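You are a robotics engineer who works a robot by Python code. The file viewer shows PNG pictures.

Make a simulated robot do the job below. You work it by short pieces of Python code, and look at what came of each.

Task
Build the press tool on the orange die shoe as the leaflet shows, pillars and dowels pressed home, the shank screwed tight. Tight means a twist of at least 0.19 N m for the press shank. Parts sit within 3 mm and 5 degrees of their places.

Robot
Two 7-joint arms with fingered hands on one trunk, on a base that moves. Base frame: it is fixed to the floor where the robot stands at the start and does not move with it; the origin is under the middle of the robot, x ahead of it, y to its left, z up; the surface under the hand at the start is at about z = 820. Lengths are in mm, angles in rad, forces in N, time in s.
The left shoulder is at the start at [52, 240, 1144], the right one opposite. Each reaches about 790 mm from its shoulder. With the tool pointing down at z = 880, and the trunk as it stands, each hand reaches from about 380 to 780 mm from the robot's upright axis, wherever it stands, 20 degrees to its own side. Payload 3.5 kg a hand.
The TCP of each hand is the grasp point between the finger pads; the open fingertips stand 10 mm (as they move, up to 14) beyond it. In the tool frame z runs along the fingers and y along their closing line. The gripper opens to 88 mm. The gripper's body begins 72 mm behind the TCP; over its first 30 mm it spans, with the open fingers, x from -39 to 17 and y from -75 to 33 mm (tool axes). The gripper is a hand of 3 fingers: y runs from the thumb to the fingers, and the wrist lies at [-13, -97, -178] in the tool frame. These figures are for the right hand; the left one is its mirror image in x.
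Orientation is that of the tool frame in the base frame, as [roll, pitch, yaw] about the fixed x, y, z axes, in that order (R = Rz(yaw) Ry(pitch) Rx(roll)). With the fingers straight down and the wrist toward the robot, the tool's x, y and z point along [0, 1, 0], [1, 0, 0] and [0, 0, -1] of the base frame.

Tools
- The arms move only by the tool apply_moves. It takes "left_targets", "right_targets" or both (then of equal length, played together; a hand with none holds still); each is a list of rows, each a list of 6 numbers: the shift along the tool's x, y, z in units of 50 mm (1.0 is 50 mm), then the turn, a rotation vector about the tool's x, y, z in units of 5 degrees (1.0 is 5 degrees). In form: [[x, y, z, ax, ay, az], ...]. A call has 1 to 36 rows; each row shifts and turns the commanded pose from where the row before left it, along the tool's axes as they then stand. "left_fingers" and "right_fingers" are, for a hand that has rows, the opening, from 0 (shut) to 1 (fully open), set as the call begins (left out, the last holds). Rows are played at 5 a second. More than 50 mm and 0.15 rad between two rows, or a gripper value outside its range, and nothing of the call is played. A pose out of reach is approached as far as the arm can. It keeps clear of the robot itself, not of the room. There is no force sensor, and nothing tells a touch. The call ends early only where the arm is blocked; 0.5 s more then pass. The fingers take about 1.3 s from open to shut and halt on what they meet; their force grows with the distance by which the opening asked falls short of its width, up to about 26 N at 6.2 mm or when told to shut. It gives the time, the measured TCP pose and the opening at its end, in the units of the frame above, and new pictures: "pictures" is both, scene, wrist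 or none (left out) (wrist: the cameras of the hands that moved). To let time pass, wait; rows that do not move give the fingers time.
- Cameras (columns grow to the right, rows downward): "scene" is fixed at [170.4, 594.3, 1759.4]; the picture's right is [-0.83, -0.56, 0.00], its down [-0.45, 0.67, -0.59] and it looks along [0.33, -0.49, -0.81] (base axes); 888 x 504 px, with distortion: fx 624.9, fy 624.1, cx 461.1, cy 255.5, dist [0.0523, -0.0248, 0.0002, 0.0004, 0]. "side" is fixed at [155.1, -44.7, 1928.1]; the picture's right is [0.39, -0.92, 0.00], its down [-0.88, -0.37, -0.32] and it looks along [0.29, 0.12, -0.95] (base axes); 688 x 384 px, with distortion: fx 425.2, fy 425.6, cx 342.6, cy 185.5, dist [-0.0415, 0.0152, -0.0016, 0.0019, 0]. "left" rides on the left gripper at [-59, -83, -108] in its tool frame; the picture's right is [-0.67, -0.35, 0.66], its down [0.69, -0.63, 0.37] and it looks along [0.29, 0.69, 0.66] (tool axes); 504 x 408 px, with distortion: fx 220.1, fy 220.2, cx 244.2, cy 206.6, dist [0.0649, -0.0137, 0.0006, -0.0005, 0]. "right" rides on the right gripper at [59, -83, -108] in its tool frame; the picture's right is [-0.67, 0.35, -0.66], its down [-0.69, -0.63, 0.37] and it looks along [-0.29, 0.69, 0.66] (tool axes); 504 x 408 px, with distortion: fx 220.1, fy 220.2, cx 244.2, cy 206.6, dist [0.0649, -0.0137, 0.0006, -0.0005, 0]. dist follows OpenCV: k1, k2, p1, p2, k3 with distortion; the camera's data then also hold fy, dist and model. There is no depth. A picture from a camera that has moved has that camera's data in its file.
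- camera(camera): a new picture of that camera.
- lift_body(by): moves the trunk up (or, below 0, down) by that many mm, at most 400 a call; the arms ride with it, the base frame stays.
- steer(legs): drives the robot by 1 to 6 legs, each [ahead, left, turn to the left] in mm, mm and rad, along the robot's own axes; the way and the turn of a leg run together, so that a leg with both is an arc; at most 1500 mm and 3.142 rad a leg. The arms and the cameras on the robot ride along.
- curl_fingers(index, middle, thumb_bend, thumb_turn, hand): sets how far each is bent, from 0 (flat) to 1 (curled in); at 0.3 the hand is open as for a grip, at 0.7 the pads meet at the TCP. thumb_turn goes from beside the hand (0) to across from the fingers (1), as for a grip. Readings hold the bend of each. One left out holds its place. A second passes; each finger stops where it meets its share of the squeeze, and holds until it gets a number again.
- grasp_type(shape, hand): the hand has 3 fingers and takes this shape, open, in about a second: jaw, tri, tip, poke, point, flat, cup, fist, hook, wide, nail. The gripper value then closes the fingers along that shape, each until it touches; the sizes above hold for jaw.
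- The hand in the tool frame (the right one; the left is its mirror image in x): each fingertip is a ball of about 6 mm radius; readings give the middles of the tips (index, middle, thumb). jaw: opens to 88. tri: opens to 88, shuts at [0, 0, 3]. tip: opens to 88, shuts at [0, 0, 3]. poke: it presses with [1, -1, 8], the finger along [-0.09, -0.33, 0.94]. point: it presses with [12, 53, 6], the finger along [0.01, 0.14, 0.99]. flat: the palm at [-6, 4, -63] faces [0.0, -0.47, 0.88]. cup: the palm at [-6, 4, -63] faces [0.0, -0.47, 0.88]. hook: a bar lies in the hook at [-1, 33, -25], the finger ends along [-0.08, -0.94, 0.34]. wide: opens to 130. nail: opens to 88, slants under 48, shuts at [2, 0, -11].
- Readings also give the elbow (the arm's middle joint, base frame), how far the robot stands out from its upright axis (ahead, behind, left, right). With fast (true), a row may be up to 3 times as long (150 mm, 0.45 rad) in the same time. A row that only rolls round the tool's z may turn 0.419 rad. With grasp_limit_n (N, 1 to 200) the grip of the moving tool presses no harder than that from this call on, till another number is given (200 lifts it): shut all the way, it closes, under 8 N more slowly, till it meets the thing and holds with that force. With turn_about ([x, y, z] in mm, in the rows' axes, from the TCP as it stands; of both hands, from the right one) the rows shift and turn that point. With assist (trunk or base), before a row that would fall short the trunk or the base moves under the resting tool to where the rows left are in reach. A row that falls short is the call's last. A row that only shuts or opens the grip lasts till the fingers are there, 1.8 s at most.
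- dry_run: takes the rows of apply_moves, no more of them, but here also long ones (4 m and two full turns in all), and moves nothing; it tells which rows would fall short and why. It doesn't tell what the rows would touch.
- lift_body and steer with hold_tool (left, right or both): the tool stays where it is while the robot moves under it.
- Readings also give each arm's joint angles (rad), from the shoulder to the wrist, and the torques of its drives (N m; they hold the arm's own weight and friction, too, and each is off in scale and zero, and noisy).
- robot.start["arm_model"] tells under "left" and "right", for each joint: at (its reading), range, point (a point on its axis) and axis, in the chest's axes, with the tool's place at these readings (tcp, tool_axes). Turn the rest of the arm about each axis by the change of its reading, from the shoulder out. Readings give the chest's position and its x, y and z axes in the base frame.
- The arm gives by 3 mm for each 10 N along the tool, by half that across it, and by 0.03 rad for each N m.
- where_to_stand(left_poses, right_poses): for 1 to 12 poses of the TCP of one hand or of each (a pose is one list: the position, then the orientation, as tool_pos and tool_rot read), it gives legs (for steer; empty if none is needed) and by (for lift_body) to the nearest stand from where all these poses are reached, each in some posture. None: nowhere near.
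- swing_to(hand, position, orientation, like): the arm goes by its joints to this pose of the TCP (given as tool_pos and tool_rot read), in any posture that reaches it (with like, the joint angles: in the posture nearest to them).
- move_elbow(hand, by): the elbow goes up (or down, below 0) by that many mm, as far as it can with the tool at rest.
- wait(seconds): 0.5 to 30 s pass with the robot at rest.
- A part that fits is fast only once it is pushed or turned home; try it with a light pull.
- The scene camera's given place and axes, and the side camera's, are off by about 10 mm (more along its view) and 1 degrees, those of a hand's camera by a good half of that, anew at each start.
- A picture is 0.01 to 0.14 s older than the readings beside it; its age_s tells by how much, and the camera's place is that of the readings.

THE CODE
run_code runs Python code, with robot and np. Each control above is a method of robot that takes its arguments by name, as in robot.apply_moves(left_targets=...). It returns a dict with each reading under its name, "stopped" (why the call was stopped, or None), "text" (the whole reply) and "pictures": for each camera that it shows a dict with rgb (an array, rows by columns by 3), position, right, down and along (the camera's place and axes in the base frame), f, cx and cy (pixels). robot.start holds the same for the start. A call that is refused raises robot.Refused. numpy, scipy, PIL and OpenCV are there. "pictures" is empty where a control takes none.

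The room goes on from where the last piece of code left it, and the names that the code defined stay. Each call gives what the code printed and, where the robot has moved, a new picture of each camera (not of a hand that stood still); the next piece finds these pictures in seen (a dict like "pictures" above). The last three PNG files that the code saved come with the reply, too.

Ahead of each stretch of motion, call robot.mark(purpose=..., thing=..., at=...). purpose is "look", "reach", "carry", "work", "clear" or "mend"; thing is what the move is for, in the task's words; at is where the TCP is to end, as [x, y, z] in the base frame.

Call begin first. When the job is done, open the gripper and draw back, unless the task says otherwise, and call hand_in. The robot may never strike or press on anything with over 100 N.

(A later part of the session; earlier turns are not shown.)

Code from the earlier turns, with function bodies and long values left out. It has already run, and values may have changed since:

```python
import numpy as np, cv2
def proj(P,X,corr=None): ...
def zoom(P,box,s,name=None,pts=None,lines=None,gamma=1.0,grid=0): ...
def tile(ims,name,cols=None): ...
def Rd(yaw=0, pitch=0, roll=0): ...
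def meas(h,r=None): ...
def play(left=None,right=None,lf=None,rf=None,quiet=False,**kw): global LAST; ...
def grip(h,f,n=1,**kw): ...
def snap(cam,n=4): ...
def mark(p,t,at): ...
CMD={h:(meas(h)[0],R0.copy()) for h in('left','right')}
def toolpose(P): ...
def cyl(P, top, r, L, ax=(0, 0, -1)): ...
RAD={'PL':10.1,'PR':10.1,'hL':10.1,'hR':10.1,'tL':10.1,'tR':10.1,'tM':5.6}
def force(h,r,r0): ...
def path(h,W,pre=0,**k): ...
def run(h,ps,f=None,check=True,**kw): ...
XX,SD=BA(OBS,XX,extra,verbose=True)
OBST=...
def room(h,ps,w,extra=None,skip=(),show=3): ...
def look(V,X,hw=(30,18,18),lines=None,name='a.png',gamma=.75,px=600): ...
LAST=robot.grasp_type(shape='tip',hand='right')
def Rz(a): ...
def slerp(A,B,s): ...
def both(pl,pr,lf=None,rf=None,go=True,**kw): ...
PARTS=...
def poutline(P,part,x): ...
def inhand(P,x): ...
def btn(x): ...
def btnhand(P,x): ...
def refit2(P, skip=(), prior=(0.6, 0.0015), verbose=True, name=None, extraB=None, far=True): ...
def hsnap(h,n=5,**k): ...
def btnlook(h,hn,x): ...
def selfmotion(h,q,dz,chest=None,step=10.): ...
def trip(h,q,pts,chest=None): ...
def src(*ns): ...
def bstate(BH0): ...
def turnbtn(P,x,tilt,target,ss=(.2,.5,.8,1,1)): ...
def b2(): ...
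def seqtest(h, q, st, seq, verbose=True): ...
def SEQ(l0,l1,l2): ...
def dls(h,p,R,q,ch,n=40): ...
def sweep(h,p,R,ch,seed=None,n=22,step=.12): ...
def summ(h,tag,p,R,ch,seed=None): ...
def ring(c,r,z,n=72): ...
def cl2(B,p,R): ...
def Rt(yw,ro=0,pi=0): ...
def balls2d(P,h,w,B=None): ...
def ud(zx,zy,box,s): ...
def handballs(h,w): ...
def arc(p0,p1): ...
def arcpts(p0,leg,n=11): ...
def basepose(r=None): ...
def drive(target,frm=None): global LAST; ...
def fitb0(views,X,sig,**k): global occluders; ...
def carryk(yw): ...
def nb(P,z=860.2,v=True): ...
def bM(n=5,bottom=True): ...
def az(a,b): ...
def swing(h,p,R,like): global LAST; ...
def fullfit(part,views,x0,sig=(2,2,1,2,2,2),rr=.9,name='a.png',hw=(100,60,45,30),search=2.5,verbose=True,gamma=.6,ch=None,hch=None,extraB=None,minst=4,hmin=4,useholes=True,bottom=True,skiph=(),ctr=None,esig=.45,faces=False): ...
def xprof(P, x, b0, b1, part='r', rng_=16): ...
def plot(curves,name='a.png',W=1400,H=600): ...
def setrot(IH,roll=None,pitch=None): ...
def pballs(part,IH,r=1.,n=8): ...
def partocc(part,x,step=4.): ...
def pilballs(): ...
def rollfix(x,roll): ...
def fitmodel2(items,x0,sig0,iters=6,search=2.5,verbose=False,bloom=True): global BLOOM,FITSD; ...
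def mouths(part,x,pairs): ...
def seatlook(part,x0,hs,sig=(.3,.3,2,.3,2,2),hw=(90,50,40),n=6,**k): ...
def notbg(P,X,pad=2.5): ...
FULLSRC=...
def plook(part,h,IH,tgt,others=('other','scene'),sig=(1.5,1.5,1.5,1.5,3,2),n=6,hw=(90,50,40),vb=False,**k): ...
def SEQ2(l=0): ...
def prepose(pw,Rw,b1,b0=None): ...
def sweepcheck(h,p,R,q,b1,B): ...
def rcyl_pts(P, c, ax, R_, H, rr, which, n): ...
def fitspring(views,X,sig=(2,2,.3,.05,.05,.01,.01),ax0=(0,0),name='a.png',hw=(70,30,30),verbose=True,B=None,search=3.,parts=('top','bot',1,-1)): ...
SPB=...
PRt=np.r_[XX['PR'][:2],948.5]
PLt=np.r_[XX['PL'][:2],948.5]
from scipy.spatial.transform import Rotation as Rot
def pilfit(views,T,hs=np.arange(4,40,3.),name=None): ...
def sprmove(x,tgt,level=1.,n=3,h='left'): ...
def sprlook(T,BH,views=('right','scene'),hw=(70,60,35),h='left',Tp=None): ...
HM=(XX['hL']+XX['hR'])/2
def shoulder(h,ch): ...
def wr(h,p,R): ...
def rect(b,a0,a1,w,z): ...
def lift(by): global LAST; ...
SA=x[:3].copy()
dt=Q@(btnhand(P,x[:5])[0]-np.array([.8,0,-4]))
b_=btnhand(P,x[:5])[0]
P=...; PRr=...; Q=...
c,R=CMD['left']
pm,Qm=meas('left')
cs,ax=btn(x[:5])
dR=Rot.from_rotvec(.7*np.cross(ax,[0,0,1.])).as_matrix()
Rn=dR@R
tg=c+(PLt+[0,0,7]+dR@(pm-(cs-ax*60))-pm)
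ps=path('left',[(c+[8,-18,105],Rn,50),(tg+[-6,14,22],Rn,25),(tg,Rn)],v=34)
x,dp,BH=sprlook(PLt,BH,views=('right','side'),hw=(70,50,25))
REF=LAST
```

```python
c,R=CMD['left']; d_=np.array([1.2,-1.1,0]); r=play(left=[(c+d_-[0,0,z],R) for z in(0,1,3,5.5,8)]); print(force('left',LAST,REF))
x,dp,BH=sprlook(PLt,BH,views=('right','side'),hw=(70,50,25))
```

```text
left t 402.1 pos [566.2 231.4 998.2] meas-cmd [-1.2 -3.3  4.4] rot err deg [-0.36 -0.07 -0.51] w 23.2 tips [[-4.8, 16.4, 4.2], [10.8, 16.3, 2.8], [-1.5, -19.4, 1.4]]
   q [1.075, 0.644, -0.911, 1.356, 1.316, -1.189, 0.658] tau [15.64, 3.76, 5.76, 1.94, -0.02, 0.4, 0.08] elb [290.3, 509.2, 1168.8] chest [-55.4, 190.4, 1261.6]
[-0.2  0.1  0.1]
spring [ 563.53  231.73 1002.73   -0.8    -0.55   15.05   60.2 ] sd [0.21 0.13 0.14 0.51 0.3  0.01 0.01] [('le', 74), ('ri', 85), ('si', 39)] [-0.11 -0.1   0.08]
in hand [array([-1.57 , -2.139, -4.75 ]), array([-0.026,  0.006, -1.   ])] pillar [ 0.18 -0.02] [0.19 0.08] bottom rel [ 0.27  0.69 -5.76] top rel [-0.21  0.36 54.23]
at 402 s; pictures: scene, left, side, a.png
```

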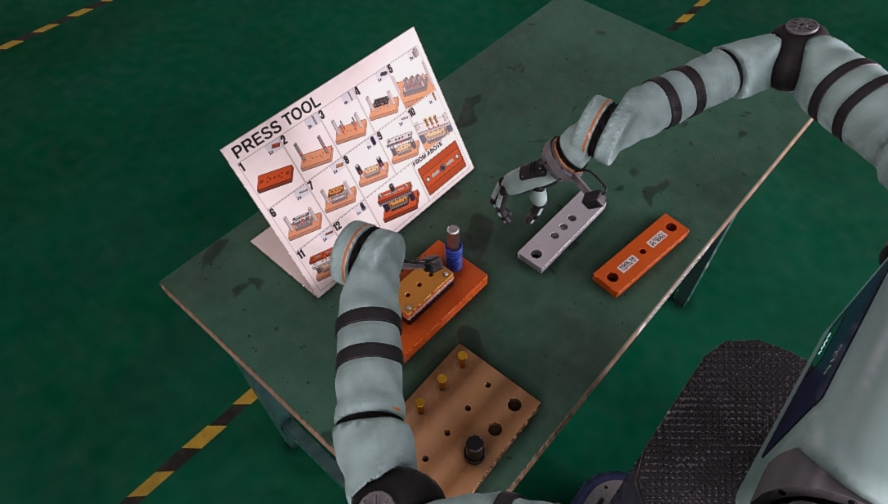

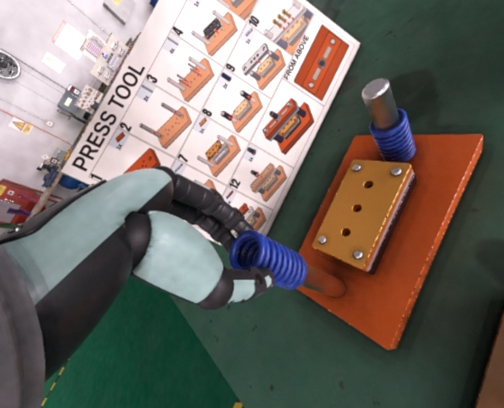

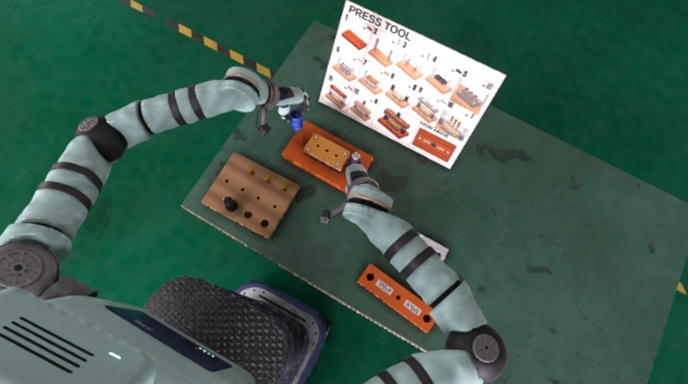

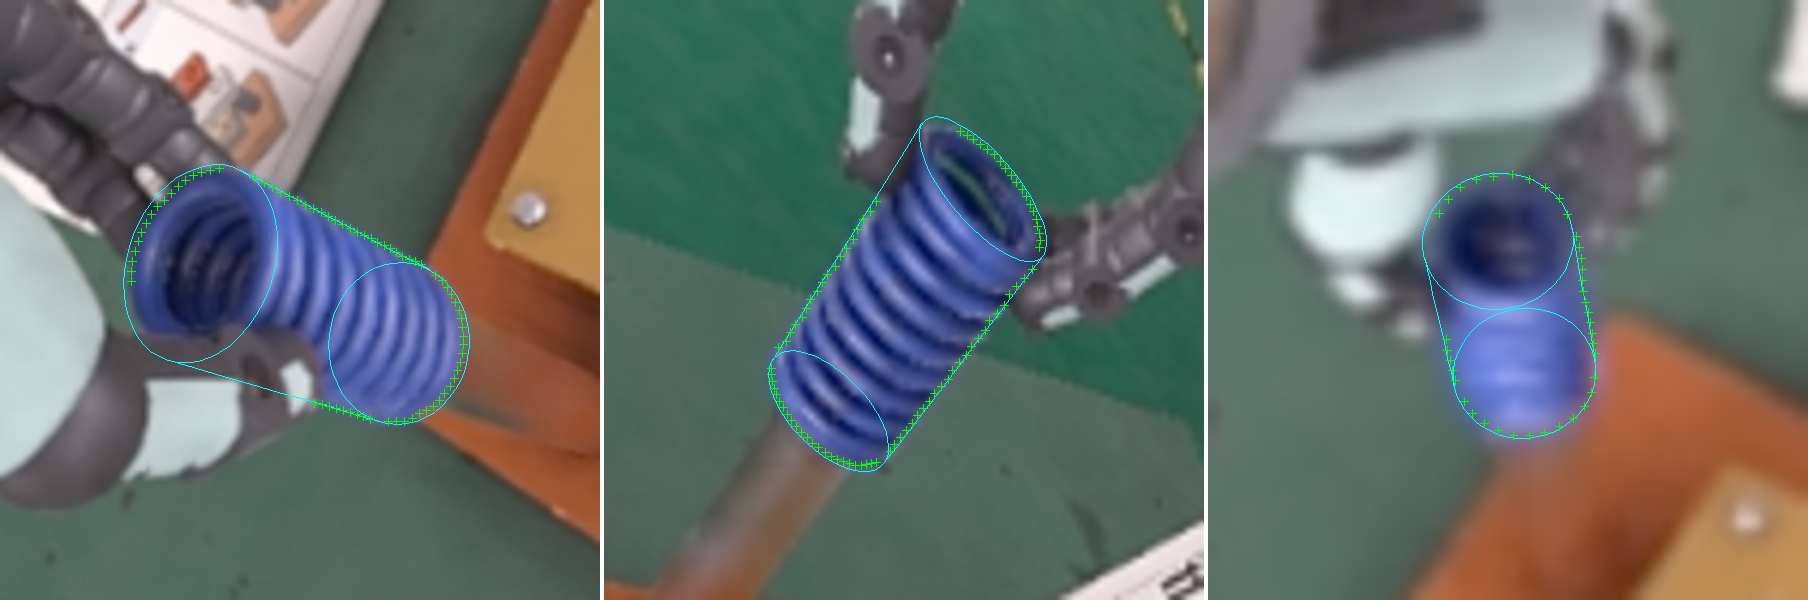

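```python
mark('carry','spring',[565,231,909])
c,R=CMD['left']; r=play(left=[(c-[0,0,z],R) for z in(4,11,20,30,41,52,63,73,81,86,89)]); F=force('left',LAST,REF); print(F)
P=snap('left',3); PRr=snap('right',3); look([P,PRr],PLt-[0,0,25],hw=(90,60),px=900,lines=lambda V:cyl(V,PLt,9.85,40),name='b.png')
if abs(F[2])<4:
    mark('clear','spring',meas('left')[0]); r=grip('left',.52,1)
    P=snap('left',3); PRr=snap('right',4); x=fitspring([P,PRr],np.r_[PLt[:2],905],sig=(1,1,3.,2,2,.01,.01),hw=(70,50))
```

```text
left t 404.6 pos [565.5 231.4 907.7] meas-cmd [-1.9 -3.3  2.9] rot err deg [-0.29  0.02 -0.51] w 21.7 tips [[-4.8, 16.4, 4.2], [9.2, 15.8, 3.1], [-0.4, -21.4, 3.2]]
   q [0.967, 0.539, -0.946, 1.185, 1.175, -0.981, 0.52] tau [14.89, 3.51, 5.39, 2.56, 0.01, 0.48, 0.1] elb [276.0, 492.4, 1125.2] chest [-55.4, 190.3, 1261.6]
[0.1 0.8 0.7]
left t 406.1 pos [565.6 230.9 907.3] meas-cmd [-1.8 -3.8  2.5] rot err deg [-0.36 -0.07 -0.51] w 45.5 tips [[-4.2, 29.9, 3.8], [9.1, 28.4, 4.3], [0.3, -30.0, 2.4]]
   q [0.969, 0.536, -0.948, 1.182, 1.173, -0.979, 0.518] tau [14.73, 3.71, 5.14, 2.11, 0.06, 0.38, 0.03] elb [280.3, 489.6, 1126.7] chest [-55.7, 190.3, 1261.6]
spring [563.18 231.72 906.16   0.6   -0.31  15.05  60.2 ] sd [0.24 0.13 0.28 0.58 0.29 0.01 0.01] [('le', 61), ('ri', 73)] [-0.14 -0.16]
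at 406 s; pictures: scene, left, side, b.png, a.png
```

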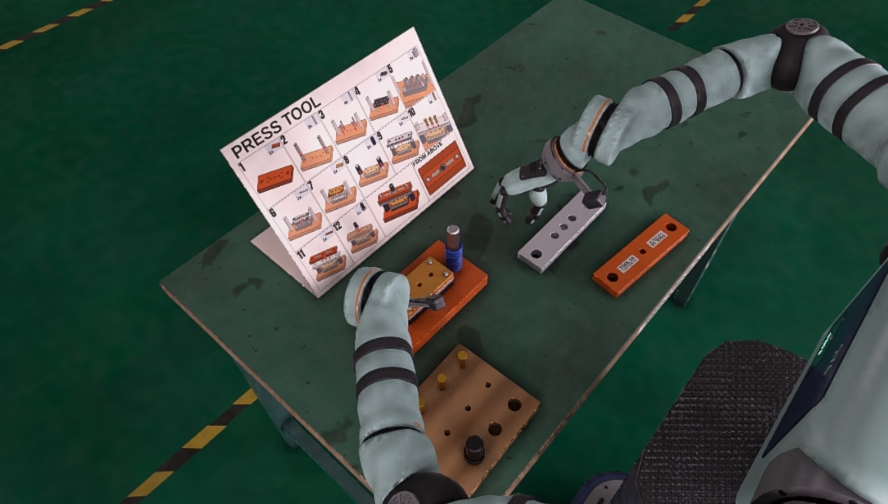

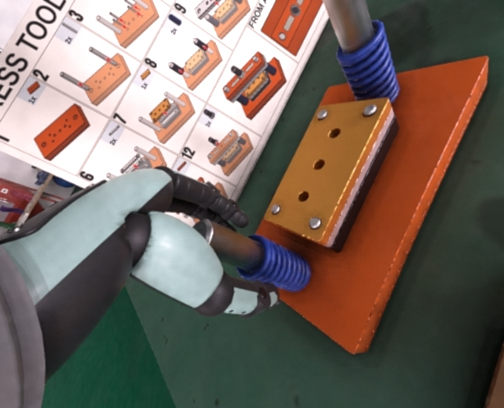

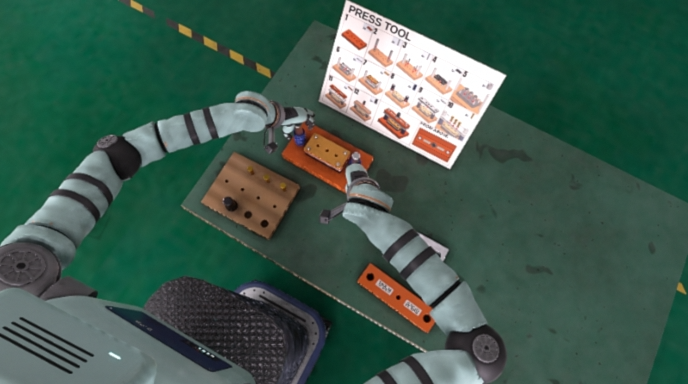

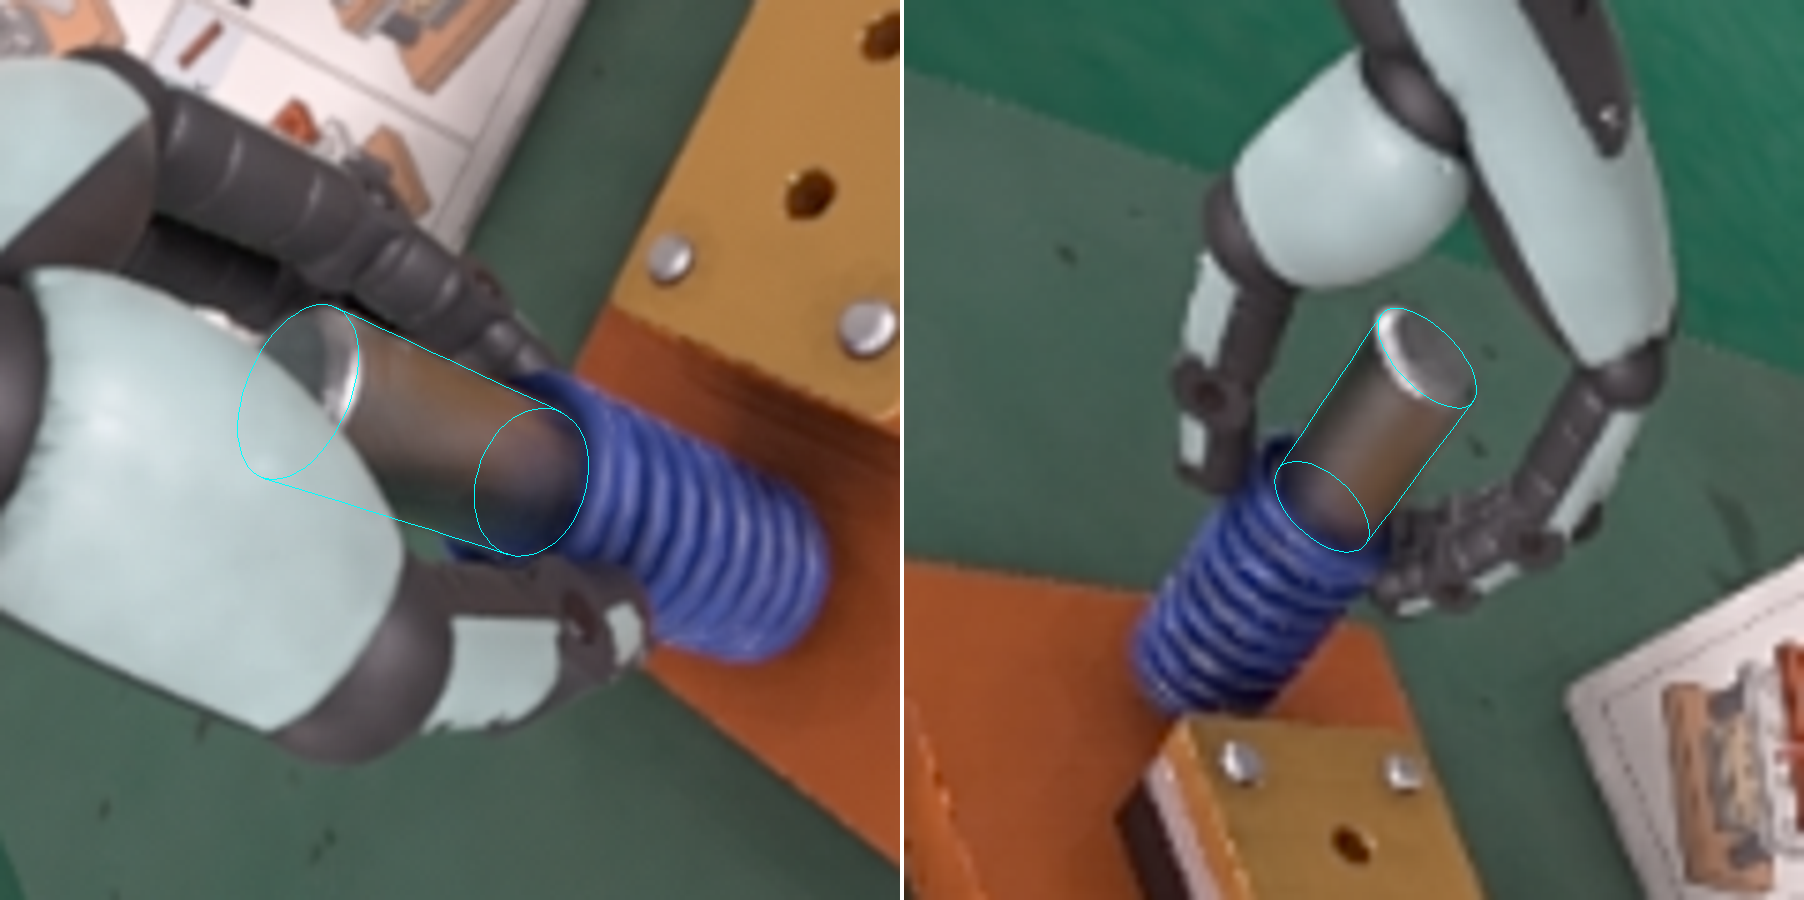

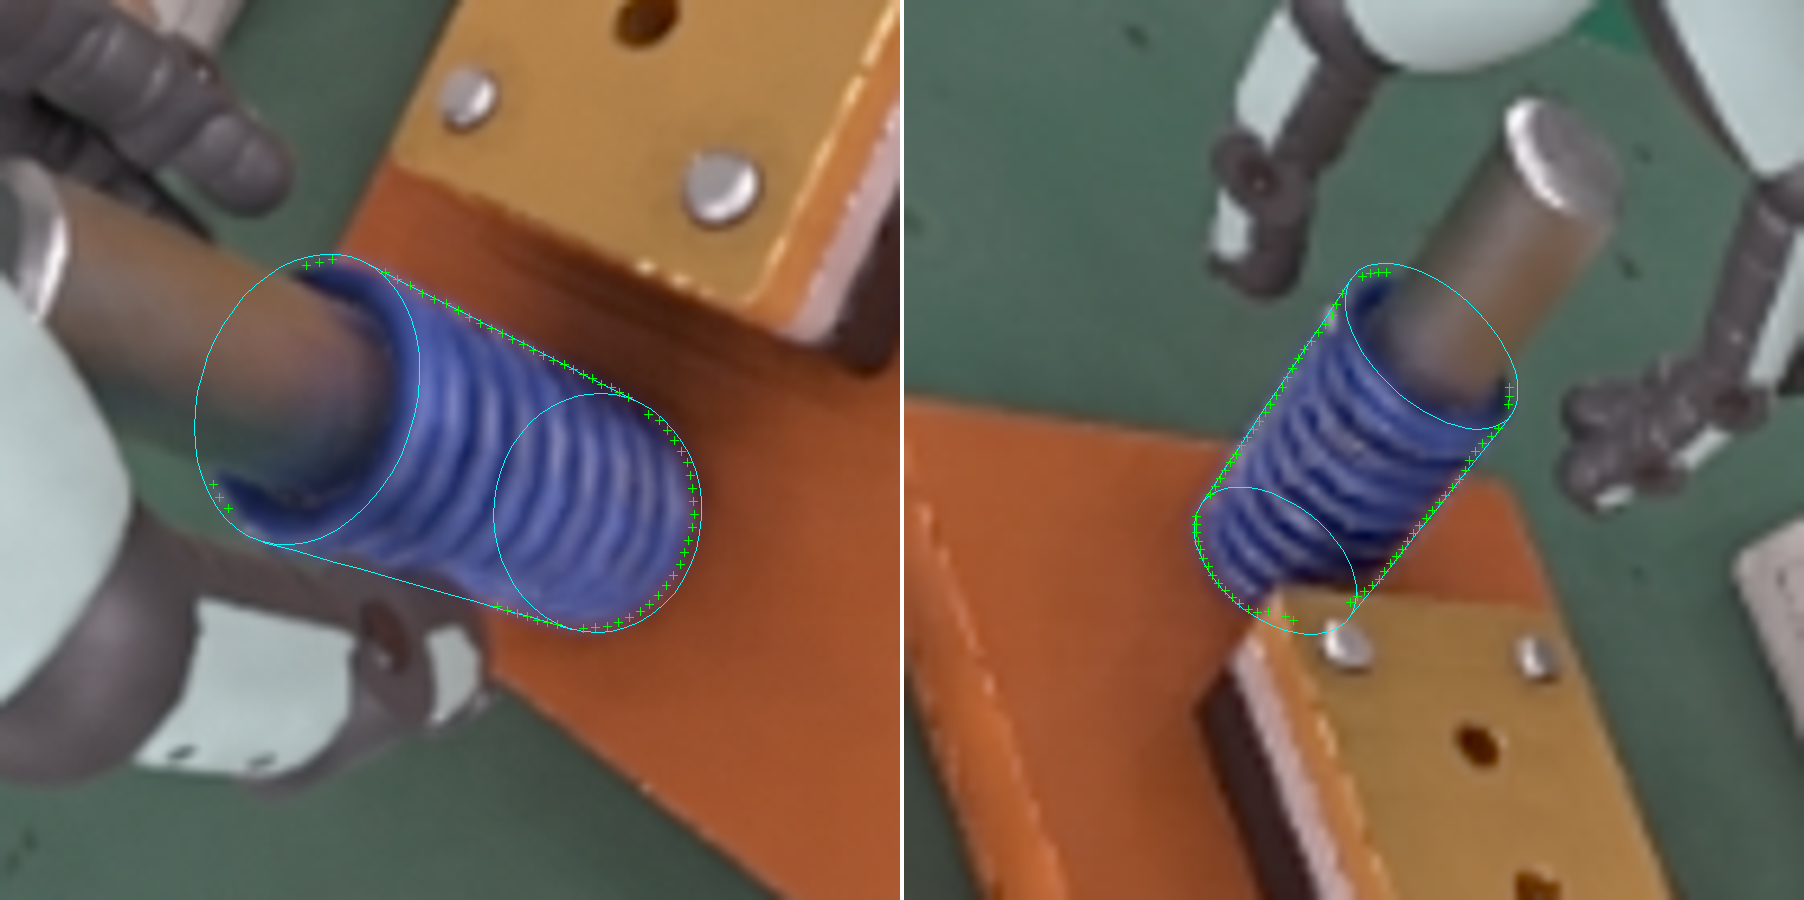

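```python
OBST['spL']=(*PLt[:2],905.5,15.3)
print(PARTS)
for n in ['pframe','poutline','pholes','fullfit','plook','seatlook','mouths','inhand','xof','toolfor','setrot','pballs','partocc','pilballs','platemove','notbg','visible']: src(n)
print(FULLSRC if isinstance(FULLSRC,str) else '')
```

```text
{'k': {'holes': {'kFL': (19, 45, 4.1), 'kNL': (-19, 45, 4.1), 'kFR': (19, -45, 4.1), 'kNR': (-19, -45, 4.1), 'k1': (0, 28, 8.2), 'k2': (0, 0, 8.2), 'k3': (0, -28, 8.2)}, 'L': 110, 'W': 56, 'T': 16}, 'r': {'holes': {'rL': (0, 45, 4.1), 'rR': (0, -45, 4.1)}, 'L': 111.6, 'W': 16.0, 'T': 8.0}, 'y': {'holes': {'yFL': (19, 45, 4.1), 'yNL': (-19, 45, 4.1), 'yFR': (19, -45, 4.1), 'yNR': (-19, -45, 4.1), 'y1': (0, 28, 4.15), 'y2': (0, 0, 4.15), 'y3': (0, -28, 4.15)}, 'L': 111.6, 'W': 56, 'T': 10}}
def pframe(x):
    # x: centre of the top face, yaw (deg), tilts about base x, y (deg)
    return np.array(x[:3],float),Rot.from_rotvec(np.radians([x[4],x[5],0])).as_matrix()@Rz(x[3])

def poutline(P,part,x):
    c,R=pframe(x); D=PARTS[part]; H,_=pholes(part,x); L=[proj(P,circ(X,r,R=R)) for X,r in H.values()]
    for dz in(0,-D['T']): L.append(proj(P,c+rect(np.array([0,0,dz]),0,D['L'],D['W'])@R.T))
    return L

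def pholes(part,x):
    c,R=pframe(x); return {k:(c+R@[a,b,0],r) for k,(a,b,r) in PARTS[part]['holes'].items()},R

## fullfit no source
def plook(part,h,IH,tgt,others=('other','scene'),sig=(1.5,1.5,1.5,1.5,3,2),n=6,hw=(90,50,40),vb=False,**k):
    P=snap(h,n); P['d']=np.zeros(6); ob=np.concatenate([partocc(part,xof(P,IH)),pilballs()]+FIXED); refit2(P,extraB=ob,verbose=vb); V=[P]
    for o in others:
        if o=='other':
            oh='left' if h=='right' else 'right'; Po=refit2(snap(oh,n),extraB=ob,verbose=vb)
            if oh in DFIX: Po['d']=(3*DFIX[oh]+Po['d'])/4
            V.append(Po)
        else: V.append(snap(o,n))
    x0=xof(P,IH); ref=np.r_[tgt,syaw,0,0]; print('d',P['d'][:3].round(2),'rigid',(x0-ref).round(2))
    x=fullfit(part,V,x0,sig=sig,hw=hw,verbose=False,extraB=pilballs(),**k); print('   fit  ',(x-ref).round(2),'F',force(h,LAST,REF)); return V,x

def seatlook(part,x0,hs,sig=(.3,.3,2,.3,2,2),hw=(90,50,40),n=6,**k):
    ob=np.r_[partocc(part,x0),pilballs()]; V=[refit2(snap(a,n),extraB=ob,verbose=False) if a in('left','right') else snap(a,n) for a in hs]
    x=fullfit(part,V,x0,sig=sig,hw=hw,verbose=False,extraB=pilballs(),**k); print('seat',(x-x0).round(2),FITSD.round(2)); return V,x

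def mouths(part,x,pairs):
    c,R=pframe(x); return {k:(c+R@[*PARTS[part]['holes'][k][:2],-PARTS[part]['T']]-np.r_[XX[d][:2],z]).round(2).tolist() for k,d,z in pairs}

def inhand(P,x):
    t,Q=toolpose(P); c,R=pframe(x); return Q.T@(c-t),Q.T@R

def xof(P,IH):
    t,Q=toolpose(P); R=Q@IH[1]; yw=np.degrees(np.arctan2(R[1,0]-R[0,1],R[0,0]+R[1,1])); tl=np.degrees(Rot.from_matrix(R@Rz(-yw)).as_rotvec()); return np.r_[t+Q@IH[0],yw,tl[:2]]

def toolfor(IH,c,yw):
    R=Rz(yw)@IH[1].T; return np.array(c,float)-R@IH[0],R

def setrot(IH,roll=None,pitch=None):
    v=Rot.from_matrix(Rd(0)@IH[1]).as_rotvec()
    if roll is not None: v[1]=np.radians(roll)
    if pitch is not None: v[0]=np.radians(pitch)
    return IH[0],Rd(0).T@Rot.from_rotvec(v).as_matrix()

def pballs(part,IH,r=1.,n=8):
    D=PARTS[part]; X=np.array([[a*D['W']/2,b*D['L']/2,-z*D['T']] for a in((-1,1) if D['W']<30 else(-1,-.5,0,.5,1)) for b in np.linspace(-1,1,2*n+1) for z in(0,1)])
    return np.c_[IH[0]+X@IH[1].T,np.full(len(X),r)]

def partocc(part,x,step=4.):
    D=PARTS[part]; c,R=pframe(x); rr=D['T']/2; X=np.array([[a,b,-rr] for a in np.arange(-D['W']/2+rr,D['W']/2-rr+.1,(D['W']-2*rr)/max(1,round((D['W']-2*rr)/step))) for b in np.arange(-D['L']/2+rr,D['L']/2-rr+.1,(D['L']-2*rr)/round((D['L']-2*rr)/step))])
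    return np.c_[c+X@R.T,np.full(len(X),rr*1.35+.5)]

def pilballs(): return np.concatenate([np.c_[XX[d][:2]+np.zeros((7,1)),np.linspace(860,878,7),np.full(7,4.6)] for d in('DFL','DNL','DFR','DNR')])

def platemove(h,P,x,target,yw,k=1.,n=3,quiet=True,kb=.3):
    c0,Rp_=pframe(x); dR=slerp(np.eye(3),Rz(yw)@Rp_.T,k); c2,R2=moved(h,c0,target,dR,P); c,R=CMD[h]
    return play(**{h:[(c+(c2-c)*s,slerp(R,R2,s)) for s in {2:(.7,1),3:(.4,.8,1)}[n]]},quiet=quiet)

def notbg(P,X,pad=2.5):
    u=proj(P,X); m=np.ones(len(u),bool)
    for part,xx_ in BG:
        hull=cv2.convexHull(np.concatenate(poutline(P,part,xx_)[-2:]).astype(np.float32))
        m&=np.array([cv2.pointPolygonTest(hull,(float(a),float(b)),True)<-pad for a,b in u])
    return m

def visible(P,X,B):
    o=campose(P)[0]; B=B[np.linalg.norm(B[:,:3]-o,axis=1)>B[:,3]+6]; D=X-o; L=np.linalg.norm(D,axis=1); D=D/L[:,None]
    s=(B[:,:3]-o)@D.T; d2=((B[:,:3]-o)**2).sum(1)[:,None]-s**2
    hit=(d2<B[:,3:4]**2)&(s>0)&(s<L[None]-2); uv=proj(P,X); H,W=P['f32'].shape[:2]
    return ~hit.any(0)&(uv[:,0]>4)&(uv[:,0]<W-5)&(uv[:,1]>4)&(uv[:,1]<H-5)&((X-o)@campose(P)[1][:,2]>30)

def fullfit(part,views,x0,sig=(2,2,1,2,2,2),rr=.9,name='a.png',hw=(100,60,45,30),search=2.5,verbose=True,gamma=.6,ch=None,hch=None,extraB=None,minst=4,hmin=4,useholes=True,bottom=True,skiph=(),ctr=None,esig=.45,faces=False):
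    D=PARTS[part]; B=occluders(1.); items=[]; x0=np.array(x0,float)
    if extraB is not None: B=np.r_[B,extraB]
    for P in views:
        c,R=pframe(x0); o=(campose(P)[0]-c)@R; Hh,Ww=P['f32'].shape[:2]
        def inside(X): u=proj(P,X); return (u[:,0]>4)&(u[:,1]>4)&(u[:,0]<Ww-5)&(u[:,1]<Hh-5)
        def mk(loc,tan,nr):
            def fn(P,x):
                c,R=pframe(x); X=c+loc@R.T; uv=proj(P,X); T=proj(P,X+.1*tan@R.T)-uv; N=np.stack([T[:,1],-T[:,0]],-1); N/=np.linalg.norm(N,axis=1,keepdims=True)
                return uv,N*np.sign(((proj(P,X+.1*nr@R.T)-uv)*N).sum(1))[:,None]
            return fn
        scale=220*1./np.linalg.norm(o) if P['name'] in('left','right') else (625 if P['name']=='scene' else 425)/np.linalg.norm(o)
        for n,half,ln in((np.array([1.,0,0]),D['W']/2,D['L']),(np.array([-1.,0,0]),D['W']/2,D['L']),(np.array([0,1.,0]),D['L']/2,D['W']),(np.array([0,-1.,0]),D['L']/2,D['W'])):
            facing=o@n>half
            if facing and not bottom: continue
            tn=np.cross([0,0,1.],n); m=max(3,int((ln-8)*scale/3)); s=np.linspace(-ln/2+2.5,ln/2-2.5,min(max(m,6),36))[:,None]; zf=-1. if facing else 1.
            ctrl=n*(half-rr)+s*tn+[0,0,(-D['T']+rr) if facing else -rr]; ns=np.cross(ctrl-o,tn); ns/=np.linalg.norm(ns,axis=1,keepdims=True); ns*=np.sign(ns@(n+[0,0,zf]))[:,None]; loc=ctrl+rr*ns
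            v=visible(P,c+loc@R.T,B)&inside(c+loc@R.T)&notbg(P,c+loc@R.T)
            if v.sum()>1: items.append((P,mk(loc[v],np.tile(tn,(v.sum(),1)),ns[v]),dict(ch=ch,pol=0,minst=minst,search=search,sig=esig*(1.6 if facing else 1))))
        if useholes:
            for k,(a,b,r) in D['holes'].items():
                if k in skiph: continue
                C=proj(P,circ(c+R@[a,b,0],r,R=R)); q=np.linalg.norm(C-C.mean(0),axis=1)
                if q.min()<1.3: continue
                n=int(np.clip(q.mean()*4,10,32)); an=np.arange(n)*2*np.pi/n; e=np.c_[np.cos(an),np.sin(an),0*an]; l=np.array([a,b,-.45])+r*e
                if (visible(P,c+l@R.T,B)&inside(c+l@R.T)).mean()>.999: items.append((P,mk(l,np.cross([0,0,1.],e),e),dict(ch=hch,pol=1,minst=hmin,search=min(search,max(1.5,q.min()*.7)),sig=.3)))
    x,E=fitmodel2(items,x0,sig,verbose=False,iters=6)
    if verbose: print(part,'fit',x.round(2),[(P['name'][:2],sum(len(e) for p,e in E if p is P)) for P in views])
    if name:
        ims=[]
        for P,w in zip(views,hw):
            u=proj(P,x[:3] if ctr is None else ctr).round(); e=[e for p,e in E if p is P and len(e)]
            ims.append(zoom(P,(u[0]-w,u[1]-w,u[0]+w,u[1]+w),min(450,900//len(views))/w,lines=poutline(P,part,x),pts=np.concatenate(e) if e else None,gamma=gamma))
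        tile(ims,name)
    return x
at 406 s; pictures: none, as the robot has not moved
```

```python
def rect(c,yw,L,W,n=8):
    K=np.array([[-W/2,-L/2,0],[W/2,-L/2,0],[W/2,L/2,0],[-W/2,L/2,0],[-W/2,-L/2,0]]); X=np.concatenate([K[i]+np.linspace(0,1,n)[:,None]*(K[i+1]-K[i]) for i in range(4)])
    return np.array(c,float)+X@Rz(yw).T
PARTS['h']={'holes':{'hL':(0,85,10.2),'hR':(0,-85,10.2),'h1':(0,28,7.2),'h2':(0,0,7.2),'h3':(0,-28,7.2)},'L':210,'W':52,'T':16}
PARTS['t']={'holes':{'tL':(0,85,10.2),'tR':(0,-85,10.2),'tM':(0,0,6)},'L':210,'W':52,'T':16}
print({k:XX[k].round(1) for k in('hL','hR','h1','h2','h3','tL','tM','tR')},RAD)
def yawof(a,b): d=a-b; return -np.degrees(np.arctan2(d[0],d[1]))
xh=np.r_[HM[:2],836.3,yawof(XX['hL'],XX['hR']),0,0]; xt=np.r_[((XX['tL']+XX['tR'])/2)[:2],836.3,yawof(XX['tL'],XX['tR']),0,0]; print(xh,xt)
S=snap('scene',8); D=snap('side',8)
ims=[]
for part,xx in(('h',xh),('t',xt)):
    for V in(S,D):
        u=proj(V,xx[:3]).round(); w=60 if V is S else 50; ims.append(zoom(V,(u[0]-w,u[1]-w*.8,u[0]+w,u[1]+w*.8),450/w,lines=poutline(V,part,xx),gamma=.7))
tile(ims,'a.png',2)
```

```text
{'hL': array([432.3, -47.3, 835.9]), 'hR': array([ 409.7, -216. ,  835.9]), 'h1': array([ 424.5, -103.9,  835.9]), 'h2': array([ 420.8, -131.7,  835.9]), 'h3': array([ 417.2, -159.6,  835.9]), 'tL': array([294.4, -77.6, 835.8]), 'tM': array([ 273.4, -160.2,  835.8]), 'tR': array([ 252.8, -242.7,  835.7])} {'PL': 10.1, 'PR': 10.1, 'hL': 10.1, 'hR': 10.1, 'tL': 10.1, 'tR': 10.1, 'tM': 5.6, 'DFR': 4.0, 'DNR': 4.0, 'h1': 7.2, 'h2': 7.2, 'h3': 7.2}
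[ 421.03331119 -131.6423251   836.3          -7.6331688     0.            0.        ] [ 273.60533177 -160.15764204  836.3         -14.14958082    0.            0.        ]
at 406 s; pictures: a.png
```

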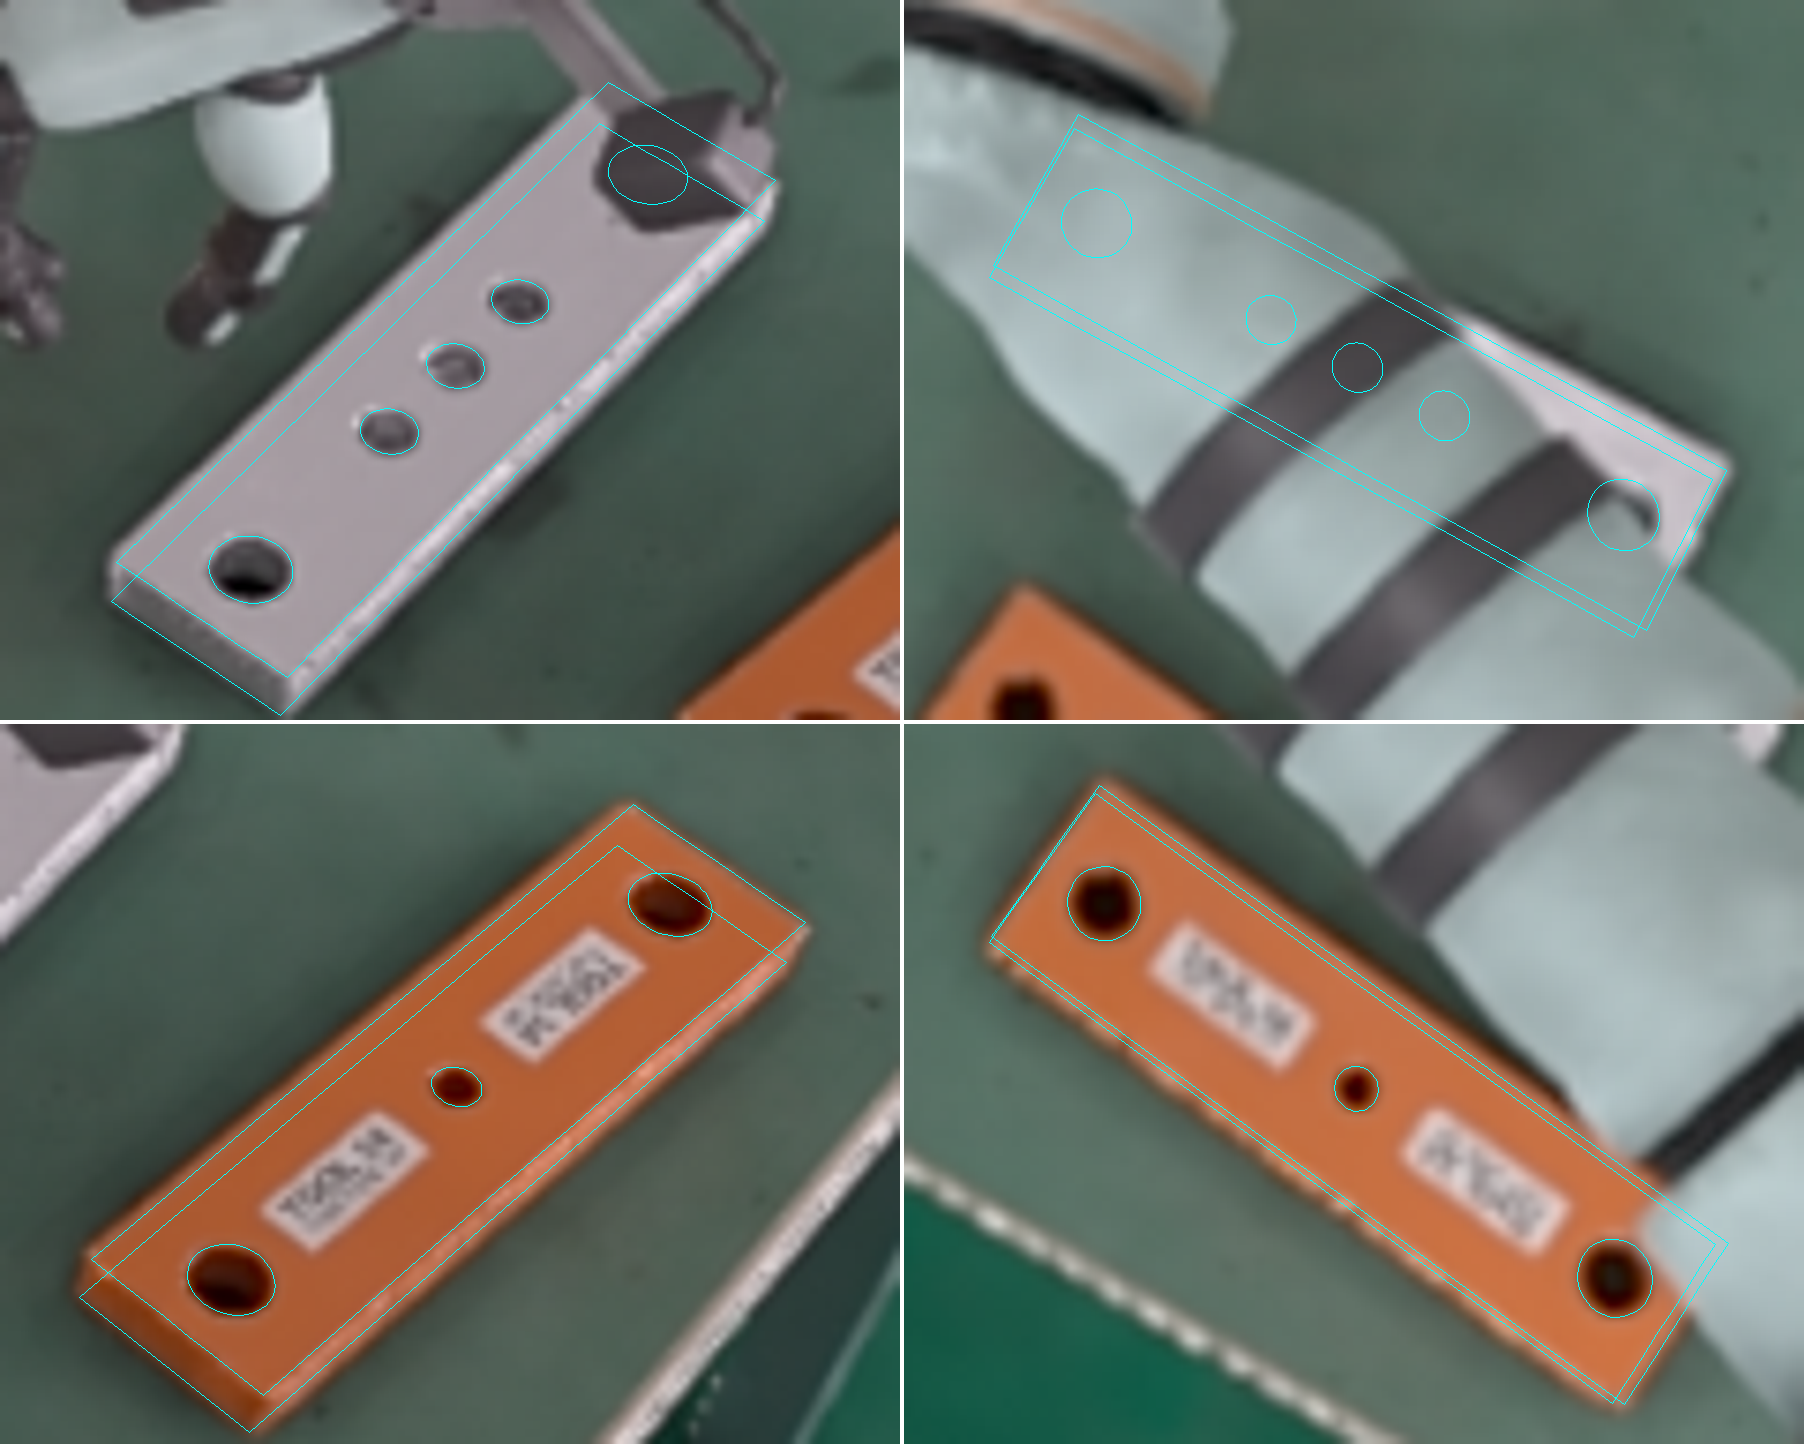

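```python
for k in 'ht': PARTS[k]['W']=56
mark('reach','punch holder',np.r_[xh[:2],831]); DFIX={}
c,R=CMD['left']; pl=path('left',[(c+[0,0,68],R,20),(np.array([500,290,985]),slerp(R,Rd(-35),.7),40),((432,325,960),Rd(-35))],v=36); room('left',pl,44)
c,R=CMD['right']; Rn=Rd(xh[3]); tg=xh[:3]-Rn@[-1,0,16]+[1,-4,-1]
pr=path('right',[(tg+[2,14,60],slerp(R,Rn,.85),45),(tg,Rn)],v=36); room('right',pr,76)
r=both(pl,pr,rf=.88)
PRr=snap('right',6); S=snap('scene',6); D=snap('side',6)
x=fullfit('h',[PRr,S],xh,sig=(2,2,.3,1,.1,.1),hw=(190,60),skiph=('h1','h2','h3')); print(x-xh,inhand(PRr,x)[0])
```

```text
room [('pilL', 4.2), ('spL', 4.4), ('DFL', 28.0)]
room [('pilR', 72.6), ('spR', 98.9), ('DNR', 139.3)]
left t 408.4 pos [430.5 324.4 963.7] meas-cmd [-1.5 -0.6  3.7] rot err deg [-0.19  0.02 -0.28] w 45.4 tips [[-4.2, 29.9, 3.8], [9.1, 28.4, 4.3], [0.0, -28.8, 2.7]]
   q [0.702, 1.033, -0.855, 2.016, 1.154, -1.189, 0.902] tau [10.81, 5.28, 5.53, 1.48, 0.0, 0.25, 0.0] elb [202.2, 632.9, 1151.7] chest [-56.0, 191.2, 1261.8]
right t 408.4 pos [ 420.3 -130.2  848.7] meas-cmd [-1.9  4.5 -2.6] rot err deg [ 0.63  0.35 -0.2 ] w 79.8 tips [[5.2, 45.7, 3.7], [-8.6, 44.5, 2.8], [-0.2, -45.6, 3.1]]
   q [0.749, 1.038, -1.204, 1.709, 0.733, -0.997, 1.538] tau [10.28, 5.36, 5.79, 2.68, -0.38, -0.06, 0.09] elb [120.4, -289.6, 1152.9] chest [-56.0, 191.2, 1261.8]
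h fit [ 420.81 -132.07  835.85   -7.56   -0.05   -0.03] [('ri', 116), ('sc', 74)]
[-0.22457805 -0.4295739  -0.45178606  0.07083164 -0.05244911 -0.03324813] [-2.12513081  0.74317336 13.00948852]
at 408 s; pictures: scene, right, left, side, a.png
```

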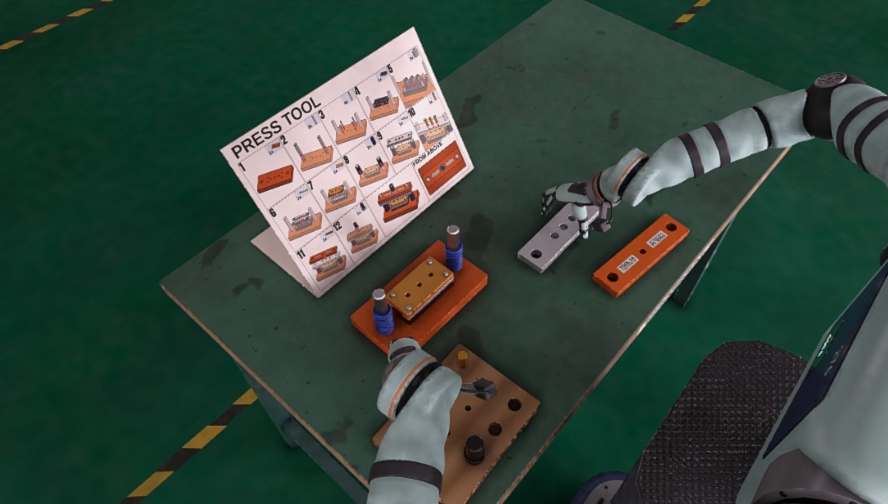

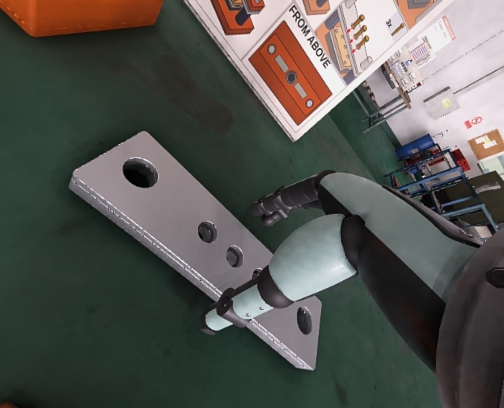

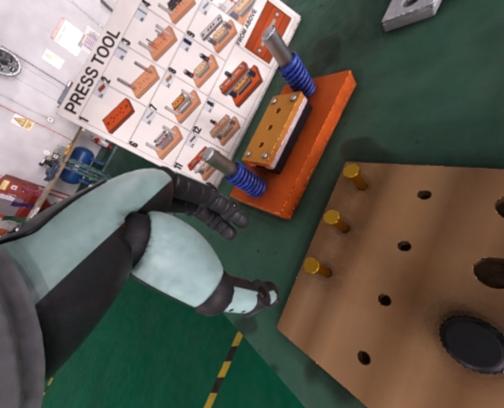

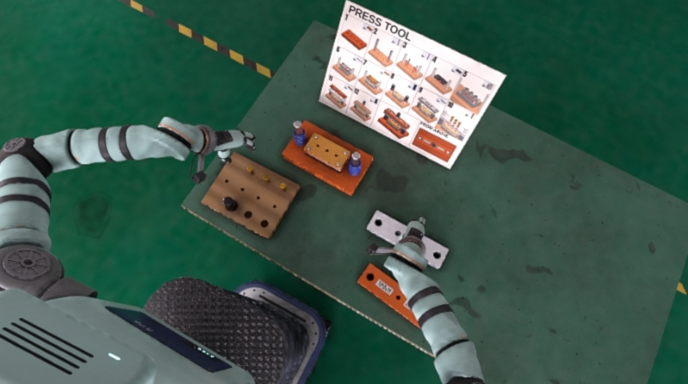

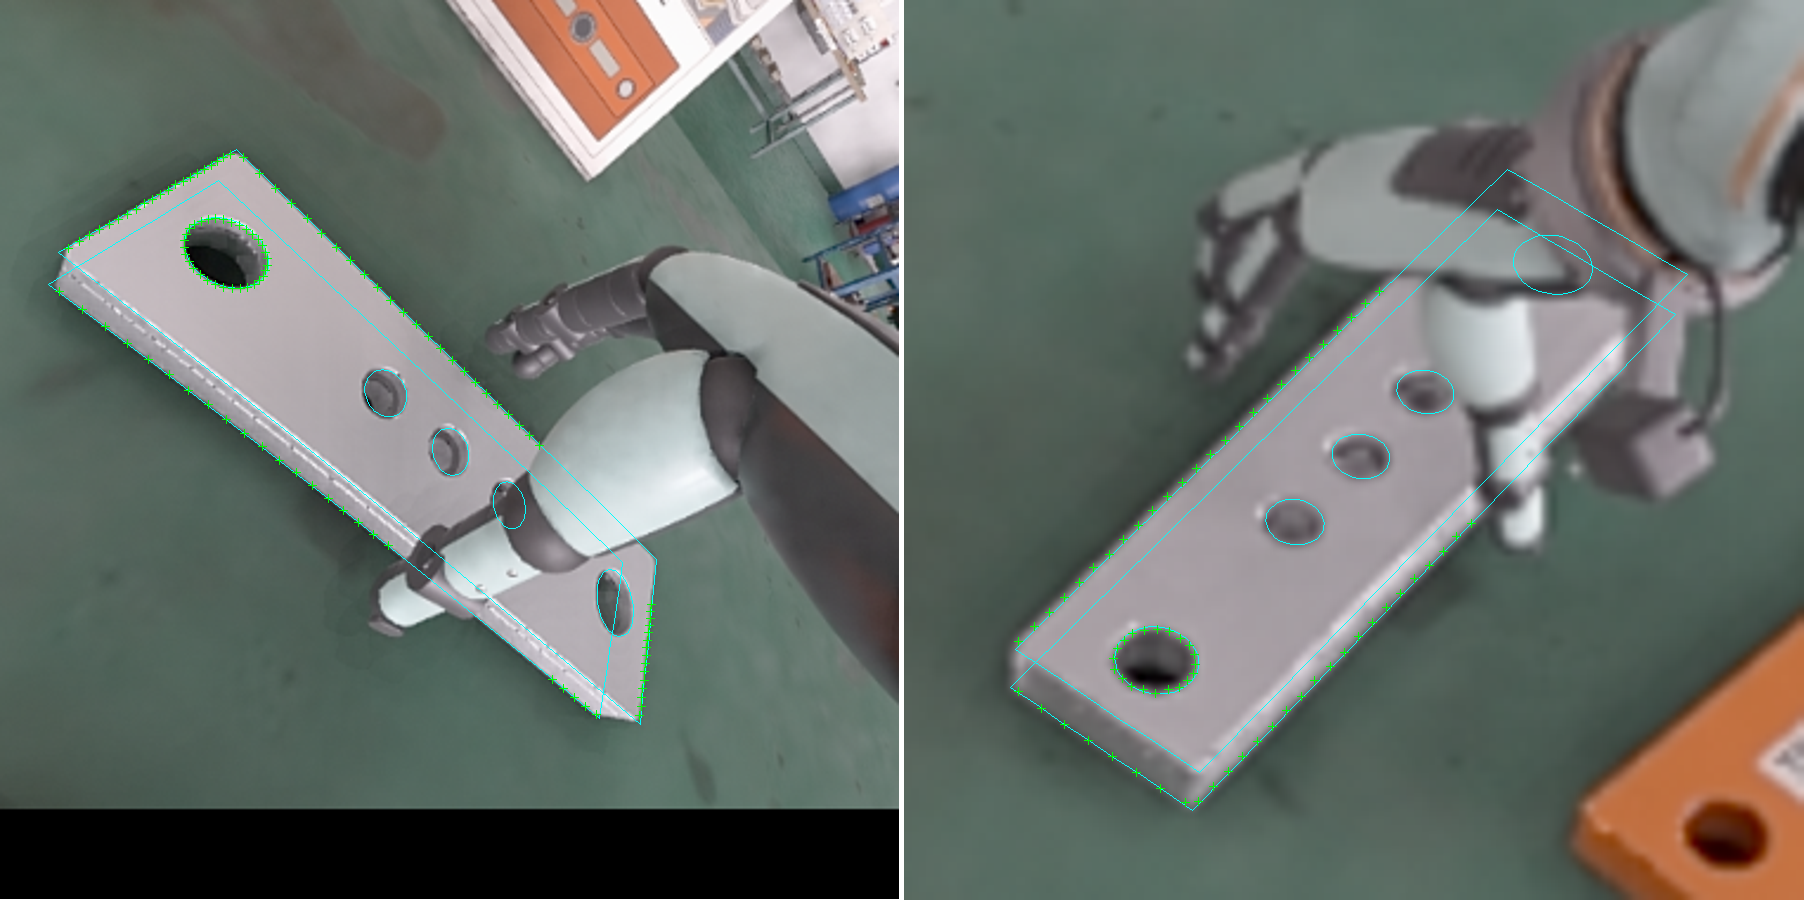

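```python
xh=x.copy()
Pl=refit2(snap('left',10)); DFIX={'left':Pl['d'].copy()}; print(pilfit([Pl],PLt,hs=np.arange(4,38,3.)),pilfit([Pl],PRt,hs=np.arange(4,38,3.)))
ims=[zoom(PRr,b,7.5,lines=poutline(PRr,'h',x),gamma=.7) for b in((60,120,180,220),(170,200,290,300),(240,280,360,380))]
ims.append(zoom(Pl,(190,10,340,210),3.75,lines=cyl(Pl,PLt,9.85,42)+cyl(Pl,PRt,9.85,42),gamma=.7))
tile(ims,'a.png',2)
```

```text
refit2 left [-0.75  0.8  -0.38] [-0.03 -0.05 -0.  ] [] [('PL', 0.63), ('PR', 0.3)]
(array([0.45551068, 1.14972364]), array([0.93, 0.37])) (array([1.08101213, 0.93309549]), array([0.64, 0.77]))
at 408 s; pictures: a.png
```

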